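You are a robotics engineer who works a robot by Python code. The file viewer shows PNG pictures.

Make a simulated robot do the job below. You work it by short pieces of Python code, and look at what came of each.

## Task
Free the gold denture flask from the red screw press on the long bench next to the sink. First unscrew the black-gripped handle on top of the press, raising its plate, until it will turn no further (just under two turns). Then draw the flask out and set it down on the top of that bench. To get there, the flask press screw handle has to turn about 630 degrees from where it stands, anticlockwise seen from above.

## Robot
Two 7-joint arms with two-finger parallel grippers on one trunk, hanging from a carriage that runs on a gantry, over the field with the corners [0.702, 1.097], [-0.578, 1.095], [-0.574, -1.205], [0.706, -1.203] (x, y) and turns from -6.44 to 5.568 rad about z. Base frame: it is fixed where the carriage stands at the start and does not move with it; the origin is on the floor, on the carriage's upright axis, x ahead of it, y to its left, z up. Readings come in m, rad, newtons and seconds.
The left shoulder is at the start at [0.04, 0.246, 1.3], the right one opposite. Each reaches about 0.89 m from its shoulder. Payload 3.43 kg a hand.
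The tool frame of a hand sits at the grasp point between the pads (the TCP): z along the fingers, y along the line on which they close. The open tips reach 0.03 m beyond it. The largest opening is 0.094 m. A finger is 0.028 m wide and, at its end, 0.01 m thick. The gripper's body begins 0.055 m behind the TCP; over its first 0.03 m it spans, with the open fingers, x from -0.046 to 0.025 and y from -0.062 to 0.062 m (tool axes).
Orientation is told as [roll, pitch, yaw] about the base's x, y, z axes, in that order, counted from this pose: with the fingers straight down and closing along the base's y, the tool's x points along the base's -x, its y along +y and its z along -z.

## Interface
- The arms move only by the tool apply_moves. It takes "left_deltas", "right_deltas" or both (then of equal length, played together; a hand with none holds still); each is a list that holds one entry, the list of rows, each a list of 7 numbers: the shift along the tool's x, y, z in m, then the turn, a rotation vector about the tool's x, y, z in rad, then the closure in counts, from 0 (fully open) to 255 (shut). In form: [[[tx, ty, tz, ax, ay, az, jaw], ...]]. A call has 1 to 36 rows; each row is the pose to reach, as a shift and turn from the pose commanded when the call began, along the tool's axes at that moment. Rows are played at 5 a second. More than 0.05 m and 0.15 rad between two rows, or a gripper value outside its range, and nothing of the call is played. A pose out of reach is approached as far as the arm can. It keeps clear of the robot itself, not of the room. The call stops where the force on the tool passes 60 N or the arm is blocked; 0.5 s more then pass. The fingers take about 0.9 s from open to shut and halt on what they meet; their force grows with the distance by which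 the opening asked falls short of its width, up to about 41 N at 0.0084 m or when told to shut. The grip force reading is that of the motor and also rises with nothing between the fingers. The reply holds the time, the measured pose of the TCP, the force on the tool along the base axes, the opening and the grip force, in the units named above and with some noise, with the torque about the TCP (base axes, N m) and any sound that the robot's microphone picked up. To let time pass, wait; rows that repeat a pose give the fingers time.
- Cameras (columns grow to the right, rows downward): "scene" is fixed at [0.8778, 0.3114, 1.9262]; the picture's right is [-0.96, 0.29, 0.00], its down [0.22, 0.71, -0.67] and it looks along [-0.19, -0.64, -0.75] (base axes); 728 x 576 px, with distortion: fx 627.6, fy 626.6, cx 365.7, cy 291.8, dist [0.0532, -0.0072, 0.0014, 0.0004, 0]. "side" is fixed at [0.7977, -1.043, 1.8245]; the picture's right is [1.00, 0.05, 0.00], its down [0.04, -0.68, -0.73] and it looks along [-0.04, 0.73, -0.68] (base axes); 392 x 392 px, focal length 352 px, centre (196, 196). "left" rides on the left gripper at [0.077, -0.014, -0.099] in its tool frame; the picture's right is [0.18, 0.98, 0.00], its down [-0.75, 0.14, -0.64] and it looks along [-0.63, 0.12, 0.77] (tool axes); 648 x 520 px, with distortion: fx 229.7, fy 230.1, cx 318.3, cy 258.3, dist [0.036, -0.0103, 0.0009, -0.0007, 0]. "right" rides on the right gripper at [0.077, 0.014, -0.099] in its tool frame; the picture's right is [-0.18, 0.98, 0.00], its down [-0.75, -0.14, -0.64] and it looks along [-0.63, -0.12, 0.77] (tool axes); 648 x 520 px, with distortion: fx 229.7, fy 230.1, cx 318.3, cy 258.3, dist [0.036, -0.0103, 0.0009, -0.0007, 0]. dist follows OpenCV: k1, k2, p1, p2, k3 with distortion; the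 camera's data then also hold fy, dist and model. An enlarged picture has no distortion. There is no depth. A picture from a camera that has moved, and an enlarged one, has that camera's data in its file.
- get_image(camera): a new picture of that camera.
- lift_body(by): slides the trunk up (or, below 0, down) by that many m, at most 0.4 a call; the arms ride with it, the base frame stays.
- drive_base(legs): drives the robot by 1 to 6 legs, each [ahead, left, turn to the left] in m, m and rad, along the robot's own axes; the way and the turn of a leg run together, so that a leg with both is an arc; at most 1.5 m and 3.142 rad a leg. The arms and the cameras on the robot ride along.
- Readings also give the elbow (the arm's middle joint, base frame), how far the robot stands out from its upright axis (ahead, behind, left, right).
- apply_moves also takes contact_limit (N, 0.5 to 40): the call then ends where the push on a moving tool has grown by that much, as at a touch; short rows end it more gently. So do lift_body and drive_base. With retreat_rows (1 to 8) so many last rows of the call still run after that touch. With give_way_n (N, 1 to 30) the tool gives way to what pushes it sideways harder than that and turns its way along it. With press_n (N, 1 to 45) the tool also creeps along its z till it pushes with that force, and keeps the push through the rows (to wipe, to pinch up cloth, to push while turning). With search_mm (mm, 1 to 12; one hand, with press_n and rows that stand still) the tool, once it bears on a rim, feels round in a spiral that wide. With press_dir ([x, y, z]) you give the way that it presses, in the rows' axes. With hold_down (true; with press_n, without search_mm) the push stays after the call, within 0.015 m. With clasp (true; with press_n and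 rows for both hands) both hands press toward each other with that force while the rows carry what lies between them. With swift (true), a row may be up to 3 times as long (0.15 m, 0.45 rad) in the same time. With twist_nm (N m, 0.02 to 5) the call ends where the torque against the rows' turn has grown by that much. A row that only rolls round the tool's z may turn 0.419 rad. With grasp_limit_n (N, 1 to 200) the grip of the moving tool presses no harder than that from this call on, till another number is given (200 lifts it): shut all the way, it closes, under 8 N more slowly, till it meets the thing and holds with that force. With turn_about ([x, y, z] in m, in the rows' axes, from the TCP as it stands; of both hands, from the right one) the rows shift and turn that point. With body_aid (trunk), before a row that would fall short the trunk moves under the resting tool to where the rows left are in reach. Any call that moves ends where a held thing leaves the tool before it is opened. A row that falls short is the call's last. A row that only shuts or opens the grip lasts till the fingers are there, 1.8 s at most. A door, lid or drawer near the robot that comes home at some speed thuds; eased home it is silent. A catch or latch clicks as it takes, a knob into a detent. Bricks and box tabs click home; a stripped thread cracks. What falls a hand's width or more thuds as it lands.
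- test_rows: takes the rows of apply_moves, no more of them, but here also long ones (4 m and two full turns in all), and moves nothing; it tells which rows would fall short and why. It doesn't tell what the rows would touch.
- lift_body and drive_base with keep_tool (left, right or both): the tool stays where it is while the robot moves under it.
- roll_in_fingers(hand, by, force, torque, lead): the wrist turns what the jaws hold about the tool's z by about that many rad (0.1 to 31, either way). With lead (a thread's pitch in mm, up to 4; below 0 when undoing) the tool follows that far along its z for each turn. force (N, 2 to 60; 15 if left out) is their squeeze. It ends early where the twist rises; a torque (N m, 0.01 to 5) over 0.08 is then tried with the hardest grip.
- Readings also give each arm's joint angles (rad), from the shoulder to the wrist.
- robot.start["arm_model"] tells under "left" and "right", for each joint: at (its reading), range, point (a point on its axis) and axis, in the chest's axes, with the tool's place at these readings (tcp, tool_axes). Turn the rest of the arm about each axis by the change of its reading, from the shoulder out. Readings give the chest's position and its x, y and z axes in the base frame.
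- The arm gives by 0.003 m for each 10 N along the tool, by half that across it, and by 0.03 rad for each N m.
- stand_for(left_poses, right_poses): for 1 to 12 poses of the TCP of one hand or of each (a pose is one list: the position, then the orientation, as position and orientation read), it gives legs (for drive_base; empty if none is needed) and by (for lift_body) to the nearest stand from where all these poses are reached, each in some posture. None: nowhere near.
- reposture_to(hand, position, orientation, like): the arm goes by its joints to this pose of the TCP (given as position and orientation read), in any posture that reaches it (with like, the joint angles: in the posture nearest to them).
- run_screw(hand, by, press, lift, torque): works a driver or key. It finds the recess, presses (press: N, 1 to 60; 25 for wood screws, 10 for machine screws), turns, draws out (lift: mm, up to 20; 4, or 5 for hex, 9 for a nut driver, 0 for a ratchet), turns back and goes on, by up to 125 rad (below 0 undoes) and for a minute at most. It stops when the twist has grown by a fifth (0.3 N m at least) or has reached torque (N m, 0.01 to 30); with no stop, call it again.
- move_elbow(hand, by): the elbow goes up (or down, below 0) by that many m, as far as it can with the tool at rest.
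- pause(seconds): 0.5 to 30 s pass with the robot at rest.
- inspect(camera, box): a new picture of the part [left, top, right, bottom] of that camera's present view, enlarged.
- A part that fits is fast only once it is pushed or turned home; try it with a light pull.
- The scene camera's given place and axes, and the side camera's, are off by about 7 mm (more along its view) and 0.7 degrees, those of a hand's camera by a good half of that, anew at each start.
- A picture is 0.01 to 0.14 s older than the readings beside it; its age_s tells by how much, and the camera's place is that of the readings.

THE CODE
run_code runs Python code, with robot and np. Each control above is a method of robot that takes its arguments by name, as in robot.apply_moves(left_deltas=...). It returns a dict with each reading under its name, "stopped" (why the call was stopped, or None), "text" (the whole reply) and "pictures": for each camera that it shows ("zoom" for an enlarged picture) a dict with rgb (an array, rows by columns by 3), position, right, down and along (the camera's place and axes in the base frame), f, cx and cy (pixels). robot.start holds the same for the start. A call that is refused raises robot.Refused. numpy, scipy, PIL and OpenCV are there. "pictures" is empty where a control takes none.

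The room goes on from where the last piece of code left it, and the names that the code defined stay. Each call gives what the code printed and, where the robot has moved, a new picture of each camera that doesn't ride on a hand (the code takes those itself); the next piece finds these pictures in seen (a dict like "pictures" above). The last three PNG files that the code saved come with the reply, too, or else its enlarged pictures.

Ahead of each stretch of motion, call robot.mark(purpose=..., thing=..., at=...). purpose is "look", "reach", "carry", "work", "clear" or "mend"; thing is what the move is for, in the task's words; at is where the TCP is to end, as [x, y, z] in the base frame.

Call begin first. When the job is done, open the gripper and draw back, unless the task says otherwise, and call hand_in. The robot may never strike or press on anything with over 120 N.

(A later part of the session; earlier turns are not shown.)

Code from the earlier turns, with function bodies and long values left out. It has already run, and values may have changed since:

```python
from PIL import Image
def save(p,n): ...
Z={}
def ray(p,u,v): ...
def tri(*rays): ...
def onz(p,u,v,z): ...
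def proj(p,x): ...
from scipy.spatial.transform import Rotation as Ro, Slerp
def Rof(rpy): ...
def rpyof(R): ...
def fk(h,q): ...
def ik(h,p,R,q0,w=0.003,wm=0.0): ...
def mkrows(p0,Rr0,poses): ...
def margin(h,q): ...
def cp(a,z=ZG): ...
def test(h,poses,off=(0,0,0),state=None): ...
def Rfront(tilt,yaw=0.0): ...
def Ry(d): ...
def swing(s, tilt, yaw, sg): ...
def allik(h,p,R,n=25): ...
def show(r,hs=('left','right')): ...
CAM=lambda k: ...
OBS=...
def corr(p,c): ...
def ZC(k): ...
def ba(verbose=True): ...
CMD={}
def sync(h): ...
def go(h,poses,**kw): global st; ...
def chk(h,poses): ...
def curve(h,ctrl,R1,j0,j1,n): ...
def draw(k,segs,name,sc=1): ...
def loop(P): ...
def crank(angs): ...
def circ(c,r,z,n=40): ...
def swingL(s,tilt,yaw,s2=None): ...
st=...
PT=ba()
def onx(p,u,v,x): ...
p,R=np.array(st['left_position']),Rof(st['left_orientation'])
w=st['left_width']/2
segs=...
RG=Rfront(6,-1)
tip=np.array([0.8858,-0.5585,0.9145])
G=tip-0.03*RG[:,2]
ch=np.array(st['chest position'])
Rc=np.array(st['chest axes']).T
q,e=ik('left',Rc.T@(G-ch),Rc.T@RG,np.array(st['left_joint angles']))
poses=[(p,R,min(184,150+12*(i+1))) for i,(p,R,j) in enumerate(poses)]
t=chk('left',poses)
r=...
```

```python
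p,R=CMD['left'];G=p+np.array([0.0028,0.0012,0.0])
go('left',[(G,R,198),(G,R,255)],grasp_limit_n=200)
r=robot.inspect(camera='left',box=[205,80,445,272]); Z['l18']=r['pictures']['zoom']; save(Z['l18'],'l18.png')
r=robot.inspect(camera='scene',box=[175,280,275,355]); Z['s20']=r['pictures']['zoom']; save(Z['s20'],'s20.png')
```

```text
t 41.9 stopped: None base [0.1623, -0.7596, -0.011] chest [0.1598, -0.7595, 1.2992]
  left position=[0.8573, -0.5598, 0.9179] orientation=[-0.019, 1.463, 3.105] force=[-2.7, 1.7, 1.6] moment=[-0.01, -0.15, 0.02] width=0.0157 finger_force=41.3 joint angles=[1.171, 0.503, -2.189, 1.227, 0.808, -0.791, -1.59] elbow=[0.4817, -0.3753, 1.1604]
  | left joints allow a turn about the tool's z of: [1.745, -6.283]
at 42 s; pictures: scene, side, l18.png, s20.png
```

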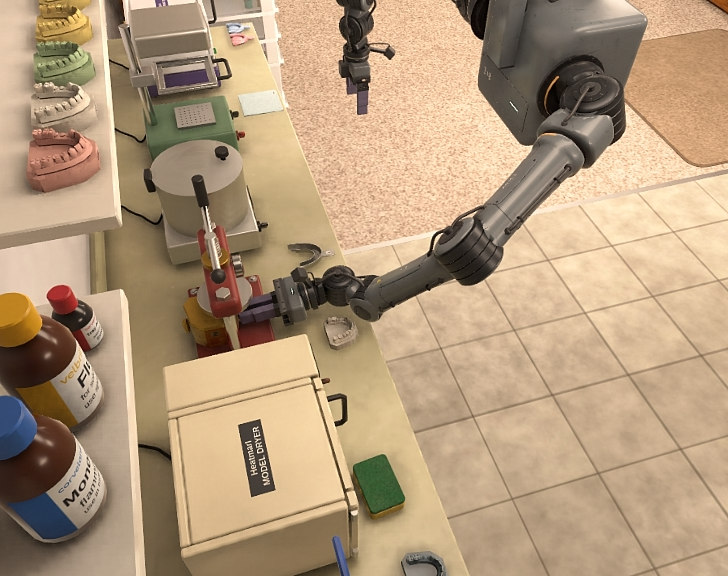

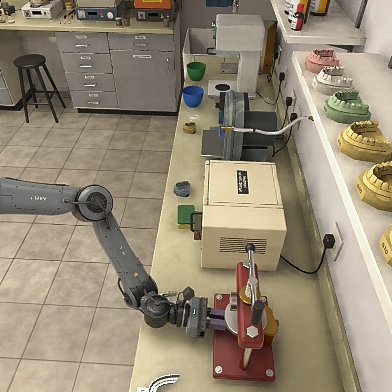

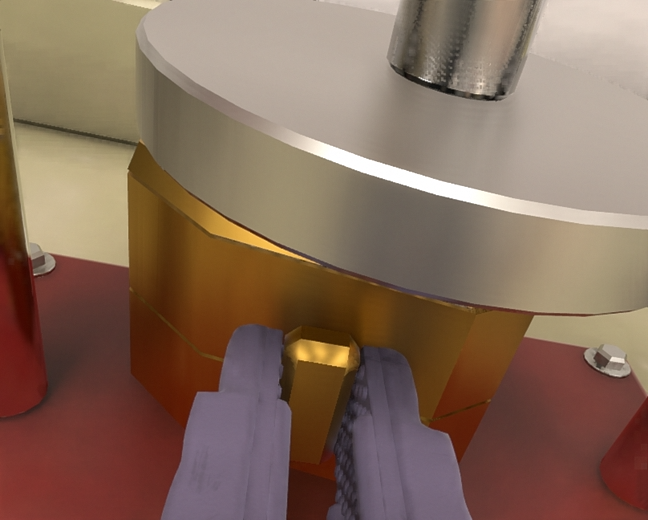

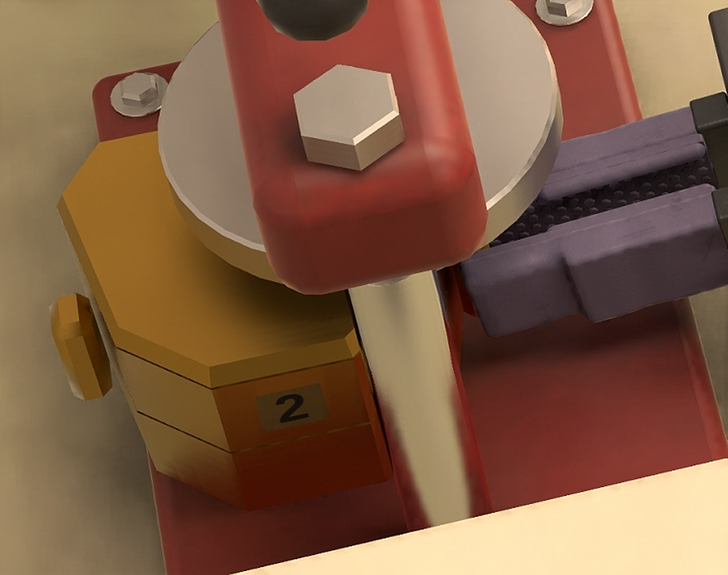

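```python
GP,GR=CMD['left']
poses=curve('left',[GP+[-0.02,-0.002,0.004],GP+[-0.05,-0.012,0.004]],GR,255,255,7)
robot.mark(purpose='carry',thing='gold denture flask, out of the press onto the bench',at=[0.665,-0.60,0.899])
go('left',poses)
r=robot.inspect(camera='left',box=[205,80,445,272]); Z['l19']=r['pictures']['zoom']; save(Z['l19'],'l19.png')
r=robot.inspect(camera='scene',box=[185,275,295,355]); Z['s21']=r['pictures']['zoom']; save(Z['s21'],'s21.png')
r=robot.inspect(camera='side',box=[195,280,285,370]); Z['d21']=r['pictures']['zoom']; Image.fromarray(Z['d21']['rgb']).resize((784,784),Image.LANCZOS).save('d21.png')
```

```text
t 43.9 stopped: None base [0.1623, -0.7597, -0.011] chest [0.1595, -0.7597, 1.2987]
  left position=[0.8053, -0.5707, 0.9204] orientation=[-0.016, 1.443, 3.102] force=[-0.4, -0.4, -9.5] moment=[0.04, 0.84, -0.02] width=0.0157 finger_force=40.9 joint angles=[1.108, 0.581, -2.122, 1.426, 0.962, -0.82, -1.841] elbow=[0.4602, -0.3493, 1.1493]
  | left joints allow a turn about the tool's z of: [1.396, -6.283]
at 44 s; pictures: scene, side, l19.png, s21.png, d21.png
```

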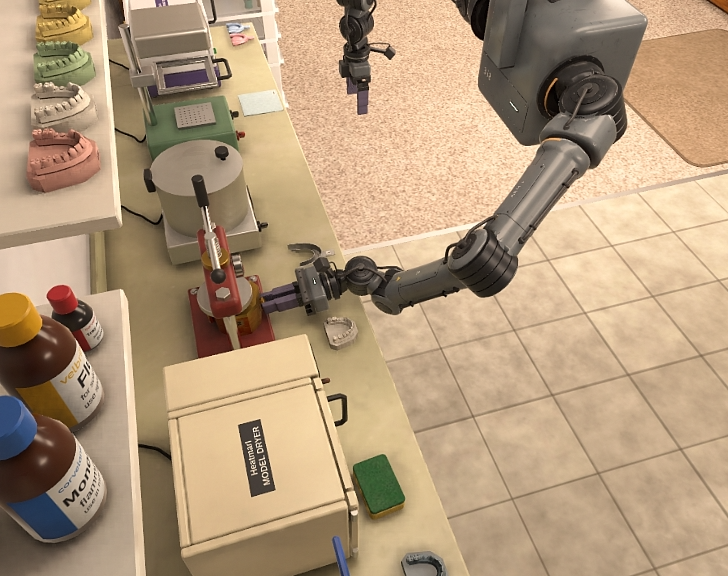

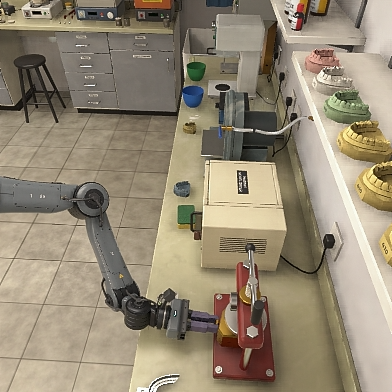

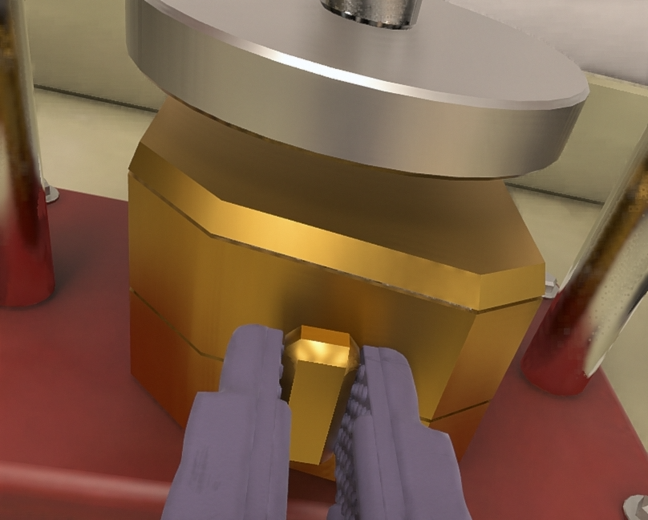

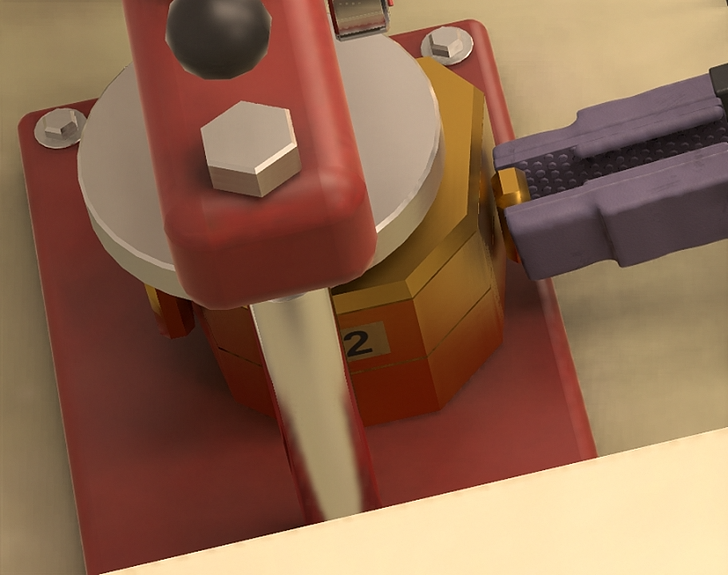

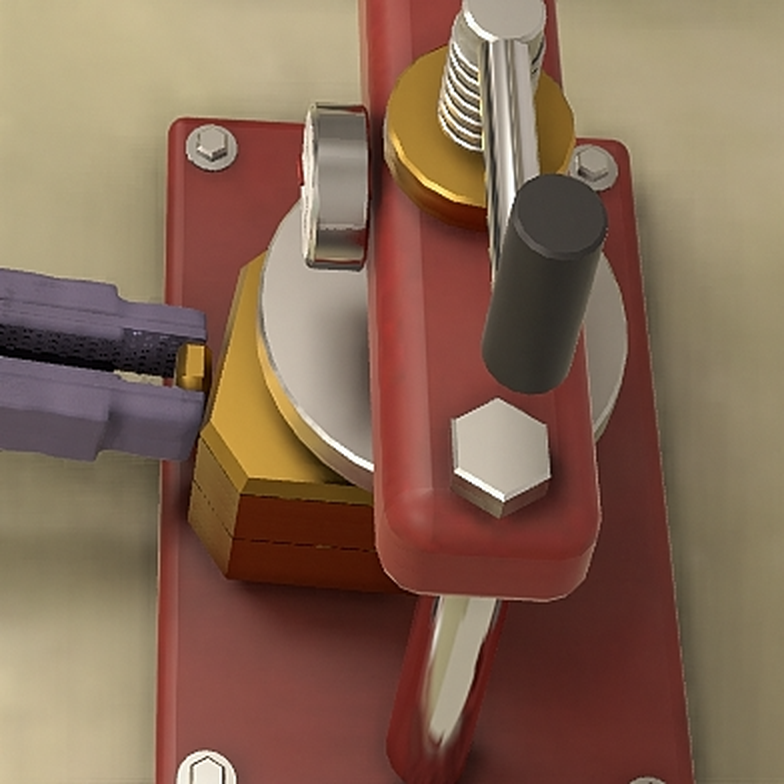

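```python
xe=PT['screwtop'][0]-0.08
print('bench z at base front',[onx(ZC('l16'),u,v,xe+0.002) for u,v in[(70,371),(300,399),(560,430)]])
print('base front edge',onz(ZC('d21'),158/2,600/2,0.882))
P=[(-0.057,-0.014,0.0045),(-0.070,-0.018,0.005),(-0.086,-0.023,0.0055),(-0.103,-0.028,0.0055),(-0.120,-0.032,0.0055),(-0.137,-0.036,0.0055),(-0.153,-0.039,0.0055),(-0.167,-0.041,0.0055),(-0.178,-0.042,0.0045),(-0.186,-0.042,0.001),(-0.190,-0.042,-0.004),(-0.191,-0.042,-0.008)]
poses=[(GP+np.array(d),GR,255) for d in P]
t=chk('left',poses+[(GP+[-0.191,-0.042,-0.025],GR,255),(GP+[-0.25,-0.042,0.02],GR,255)]);print(t)
if 'every row' in t:
    go('left',poses)
    r=robot.inspect(camera='left',box=[205,80,445,272]); Z['l20']=r['pictures']['zoom']; save(Z['l20'],'l20.png')
    r=robot.inspect(camera='scene',box=[230,230,390,360]); Z['s22']=r['pictures']['zoom']; save(Z['s22'],'s22.png')
```

```text
bench z at base front [array([ 0.8269, -0.4704,  0.8633]), array([ 0.8269, -0.5616,  0.8633]), array([ 0.8269, -0.6792,  0.8639])]
base front edge [ 0.8252 -0.6237  0.882 ]
every row is in reach
t 46.6 stopped: None base [0.1623, -0.7597, -0.011] chest [0.1601, -0.7597, 1.2987]
  left position=[0.6677, -0.6008, 0.9127] orientation=[0.076, 1.484, -3.084] force=[2.2, 0.3, -2.2] moment=[-0.23, -0.31, 0.05] width=0.0156 finger_force=40.9 joint angles=[0.609, 0.635, -1.749, 1.726, 1.372, -0.569, -2.543] elbow=[0.3642, -0.3363, 1.0559]
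  | left joints allow a turn about the tool's z of: [0.524, -6.283]
at 47 s; pictures: scene, side, l20.png, s22.png
```

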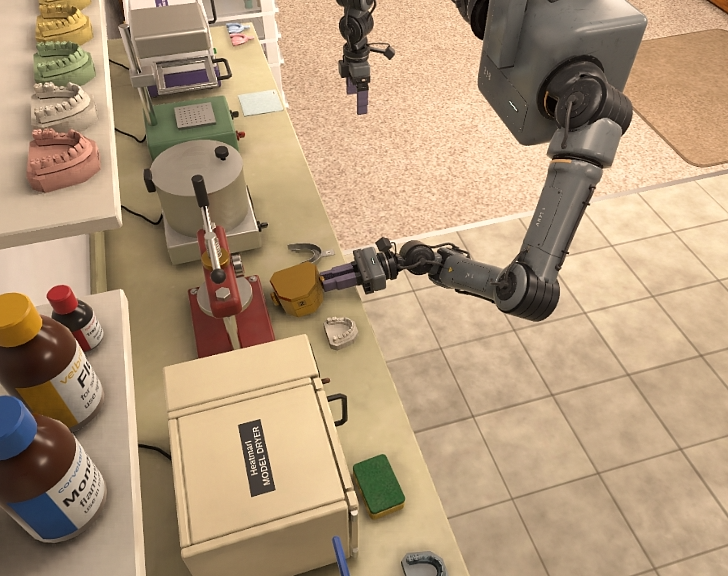

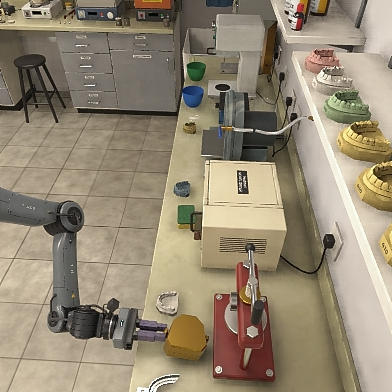

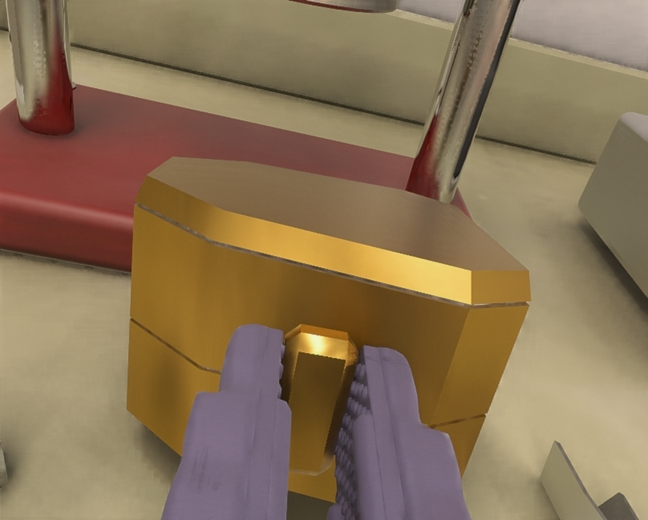

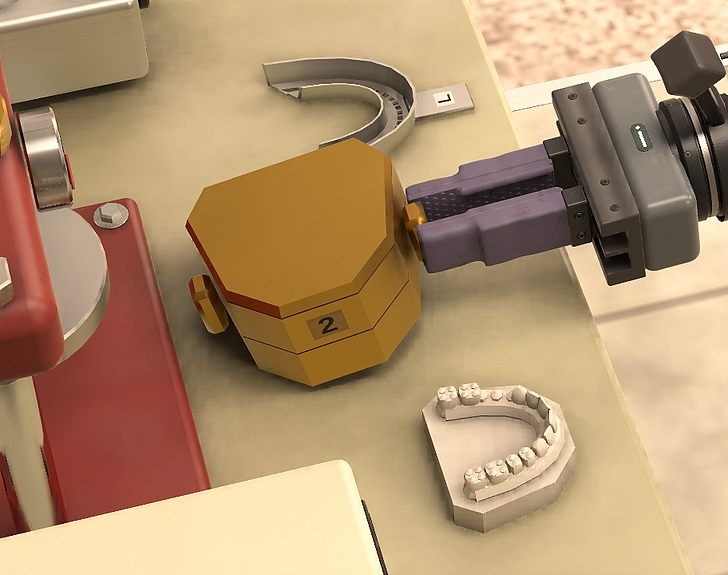

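```python
r=robot.inspect(camera='side',box=[145,298,225,378]); Z['d22']=r['pictures']['zoom']; Image.fromarray(Z['d22']['rgb']).resize((784,784),Image.LANCZOS).save('d22.png')
r=robot.inspect(camera='scene',box=[258,252,348,324]); Z['s23']=r['pictures']['zoom']; save(Z['s23'],'s23.png')
```

```text
at 47 s; pictures: d22.png, s23.png
```

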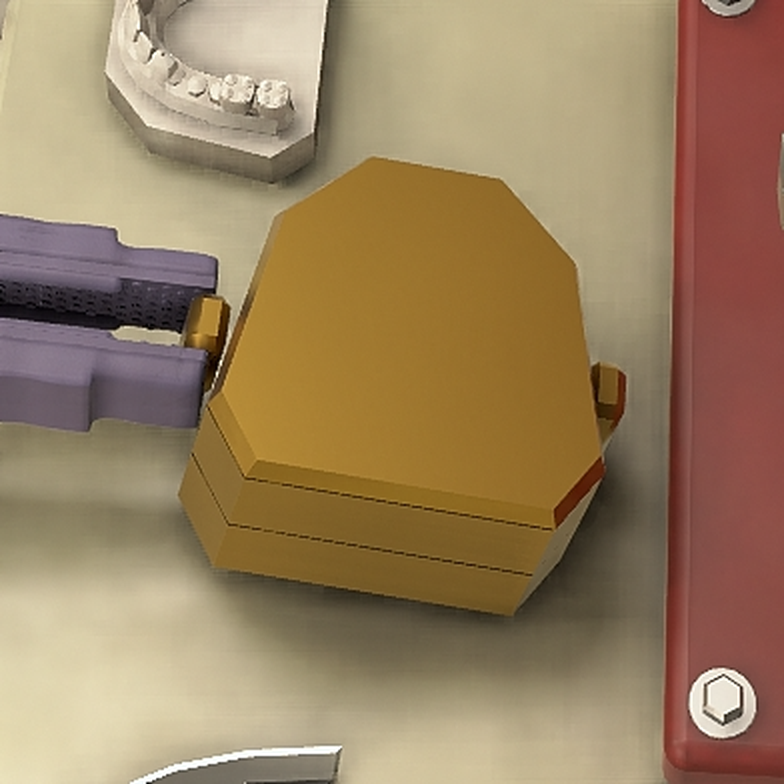

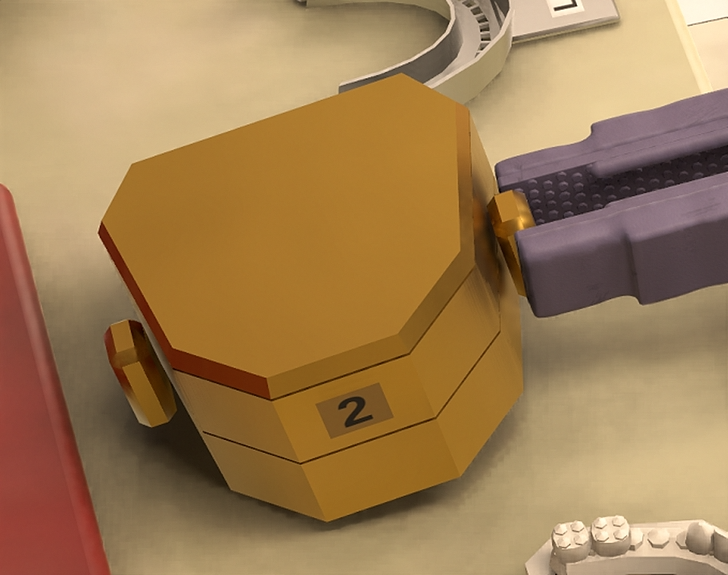

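```python
T=np.array([tri(ray(ZC('s23'),*a),ray(ZC('d22'),b[0]/2,b[1]/2))[0] for a,b in[((133,163),(553,508)),((403,72),(257,459)),((269,375),(501,179)),((398,333),(372,157)),((174,346),(573,262)),((459,251),(281,213))]])
print(T);n=np.linalg.svd(T-T.mean(0))[2][2];n*=np.sign(n[2]);print(n,np.degrees(np.arcsin(n[:2])))
print('front lug top',tri(ray(ZC('s23'),511,206),ray(ZC('d22'),209/2,316/2)),'rear',tri(ray(ZC('s23'),122,336),ray(ZC('d22'),608/2,383/2)))
print(CMD['left'][0],GP)
```

```text
[[ 0.794  -0.6471  0.925 ]
 [ 0.7169 -0.6456  0.9398]
 [ 0.775  -0.5575  0.9285]
 [ 0.7393 -0.5567  0.9348]
 [ 0.7964 -0.5786  0.9242]
 [ 0.7168 -0.577   0.9388]]
[0.1839 0.0057 0.9829] [10.5972  0.3272]
front lug top (array([ 0.6981, -0.6009,  0.9257]), [np.float64(0.00020910351933599116), np.float64(0.00020910351933576616)]) rear (array([ 0.8076, -0.6031,  0.9051]), [np.float64(0.00017204559288260289), np.float64(0.0001720455928827763)])
[ 0.6665 -0.601   0.9097] [ 0.8575 -0.559   0.9177]
at 47 s; pictures: none, as the robot has not moved
```

```python
p,R=CMD['left']
P=[(-0.001,-0.002),(-0.0025,-0.0055),(-0.004,-0.009),(-0.005,-0.012),(-0.0057,-0.0145),(-0.0062,-0.0165),(-0.0064,-0.018)]
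poses=[(p+[a,0,b],R,255) for a,b in P]
robot.mark(purpose='carry',thing='gold denture flask, set flat on the bench',at=poses[-1][0].tolist())
go('left',poses,grasp_limit_n=22,contact_limit=10)
r=robot.inspect(camera='left',box=[205,80,445,272]); Z['l21']=r['pictures']['zoom']; save(Z['l21'],'l21.png')
r=robot.inspect(camera='side',box=[145,298,225,378]); Z['d23']=r['pictures']['zoom']; Image.fromarray(Z['d23']['rgb']).resize((784,784),Image.LANCZOS).save('d23.png')
r=robot.inspect(camera='scene',box=[258,252,348,324]); Z['s24']=r['pictures']['zoom']; save(Z['s24'],'s24.png')
```

```text
t 48.6 stopped: None base [0.1623, -0.7597, -0.011] chest [0.16, -0.7596, 1.299]
  left position=[0.6601, -0.6015, 0.894] orientation=[0.0, 1.474, 3.117] force=[0.4, -0.5, 0.8] moment=[0.0, 0.34, 0.03] width=0.0158 finger_force=22.2 joint angles=[0.44, 0.625, -1.555, 1.702, 1.265, -0.459, -2.576] elbow=[0.33, -0.3419, 1.0339]
  | left joints allow a turn about the tool's z of: [0.524, -6.283]
at 49 s; pictures: scene, side, l21.png, d23.png, s24.png
```

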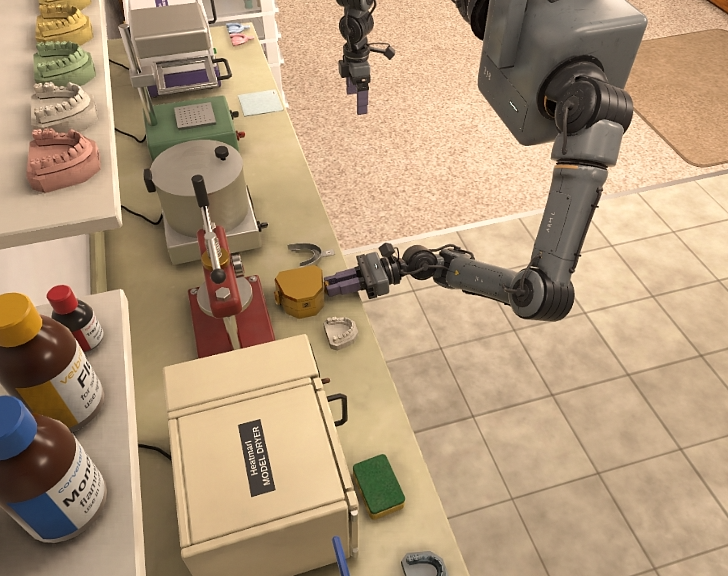

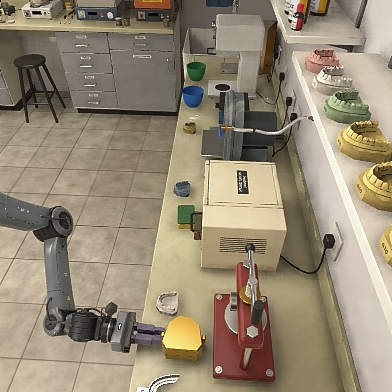

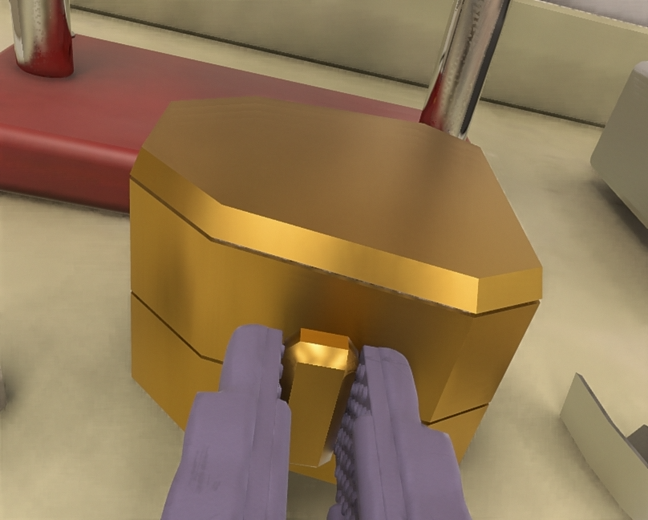

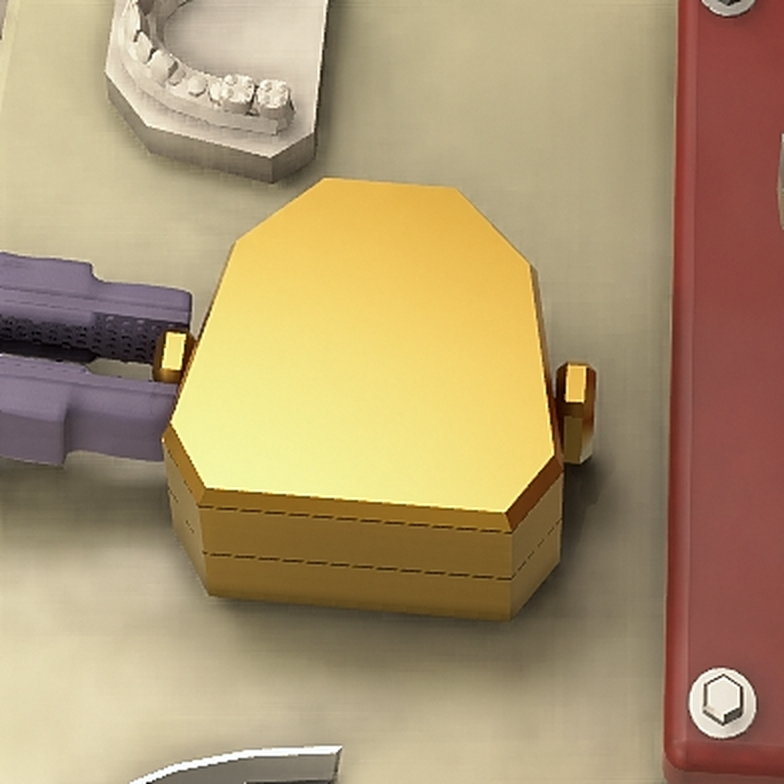

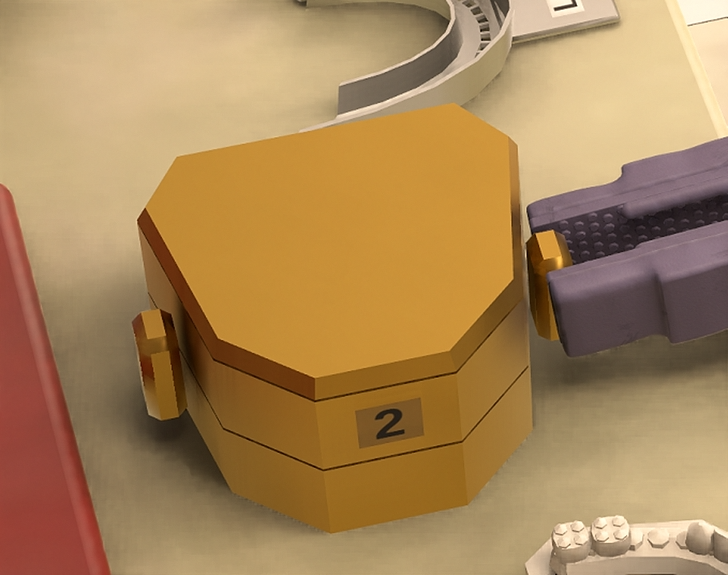

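```python
T=np.array([tri(ray(ZC('s24'),*a),ray(ZC('d23'),b[0]/2,b[1]/2))[0] for a,b in[((178,156),(505,512)),((452,103),(206,488)),((316,377),(456,188)),((450,350),(325,178)),((218,346),(530,267)),((513,275),(236,242))]])
print(T)
p,R=CMD['left']
for end,Re in [((-0.085,0,0.04),Rfront(18,-1)),((-0.07,0,0.025),Rfront(12,-6)),((-0.07,0,0.01),Rfront(6,-8))]:
    poses=[(p,R,150)]+curve('left',[p+[-0.04,0,0.003],p+np.array(end)],Re,150,150,7)
    t=chk('left',poses);print(end,t)
    if 'every row' in t: break
if 'every row' in t and np.ptp(T[:,2])<0.004:
    robot.mark(purpose='clear',thing='gold denture flask',at=poses[-1][0].tolist())
    go('left',poses)
    r=robot.get_image(camera='left'); Z['l22']=r['pictures']['left']; save(Z['l22'],'l22.png')
    r=robot.inspect(camera='scene',box=[140,160,380,370]); Z['s25']=r['pictures']['zoom']; save(Z['s25'],'s25.png')
    r=robot.inspect(camera='scene',box=[130,195,300,365]); Z['s26']=r['pictures']['zoom']; save(Z['s26'],'s26.png')
```

```text
[[ 0.7814 -0.648   0.923 ]
 [ 0.7033 -0.6465  0.9227]
 [ 0.7625 -0.5581  0.923 ]
 [ 0.7258 -0.5573  0.9228]
 [ 0.7847 -0.5787  0.9202]
 [ 0.7031 -0.5781  0.9234]]
(-0.085, 0, 0.04) every row is in reach
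t 52.0 stopped: None base [0.1623, -0.7597, -0.011] chest [0.1584, -0.7587, 1.2984]
  left position=[0.5739, -0.5991, 0.9312] orientation=[0.018, 1.259, 3.138] force=[0.5, 0.3, -0.4] moment=[-0.03, 0.01, 0.01] width=0.0388 finger_force=0.0 joint angles=[0.154, 0.714, -1.335, 2.14, 1.269, -0.585, -2.943] elbow=[0.2498, -0.3138, 1.0301]
  | left joints allow a turn about the tool's z of: [0.0, -6.283]
at 52 s; pictures: scene, side, l22.png, s25.png, s26.png
```

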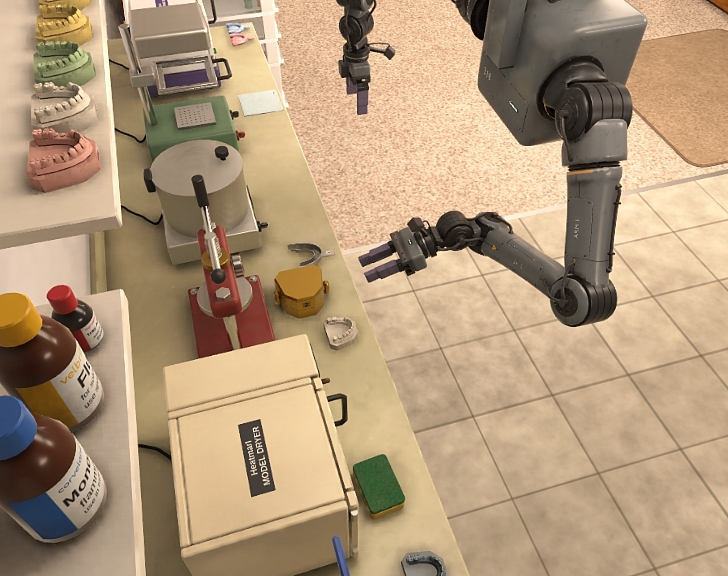

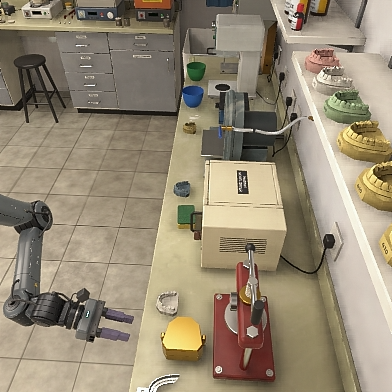

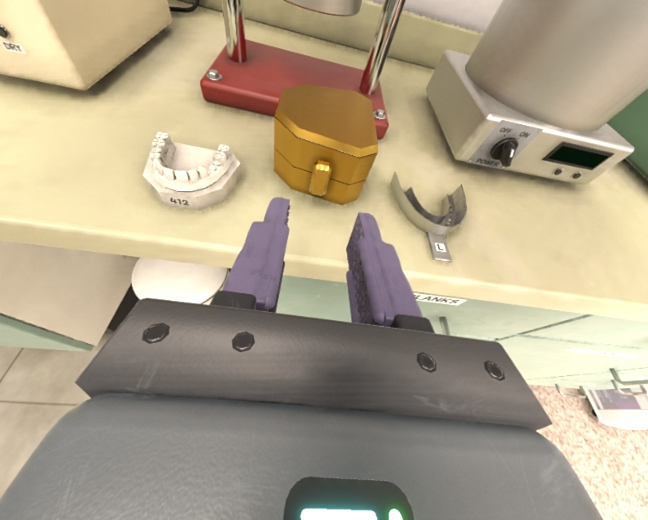

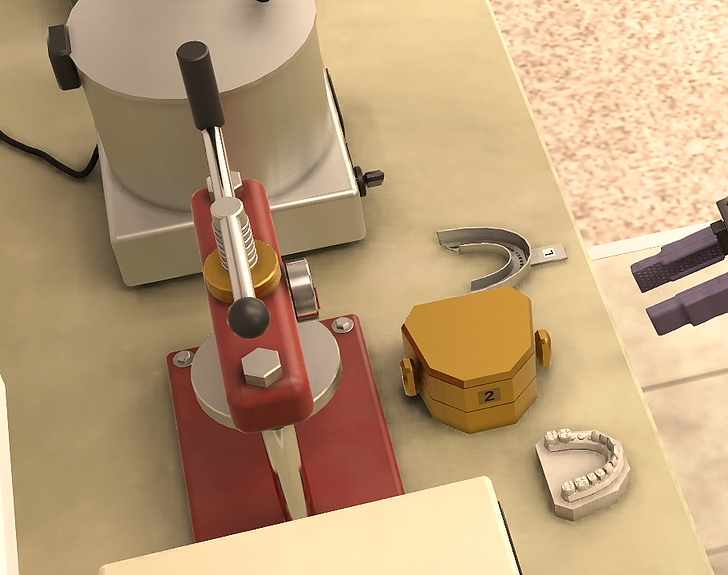

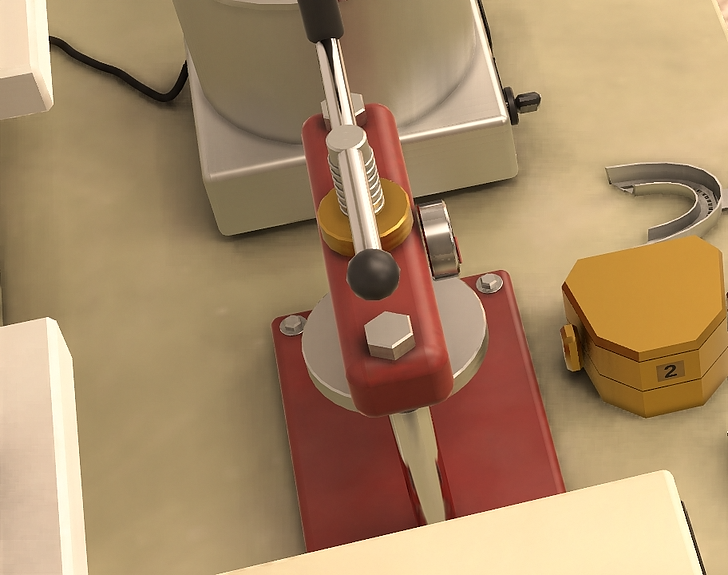

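Request:
hand_in()

```text
Handed in.
```

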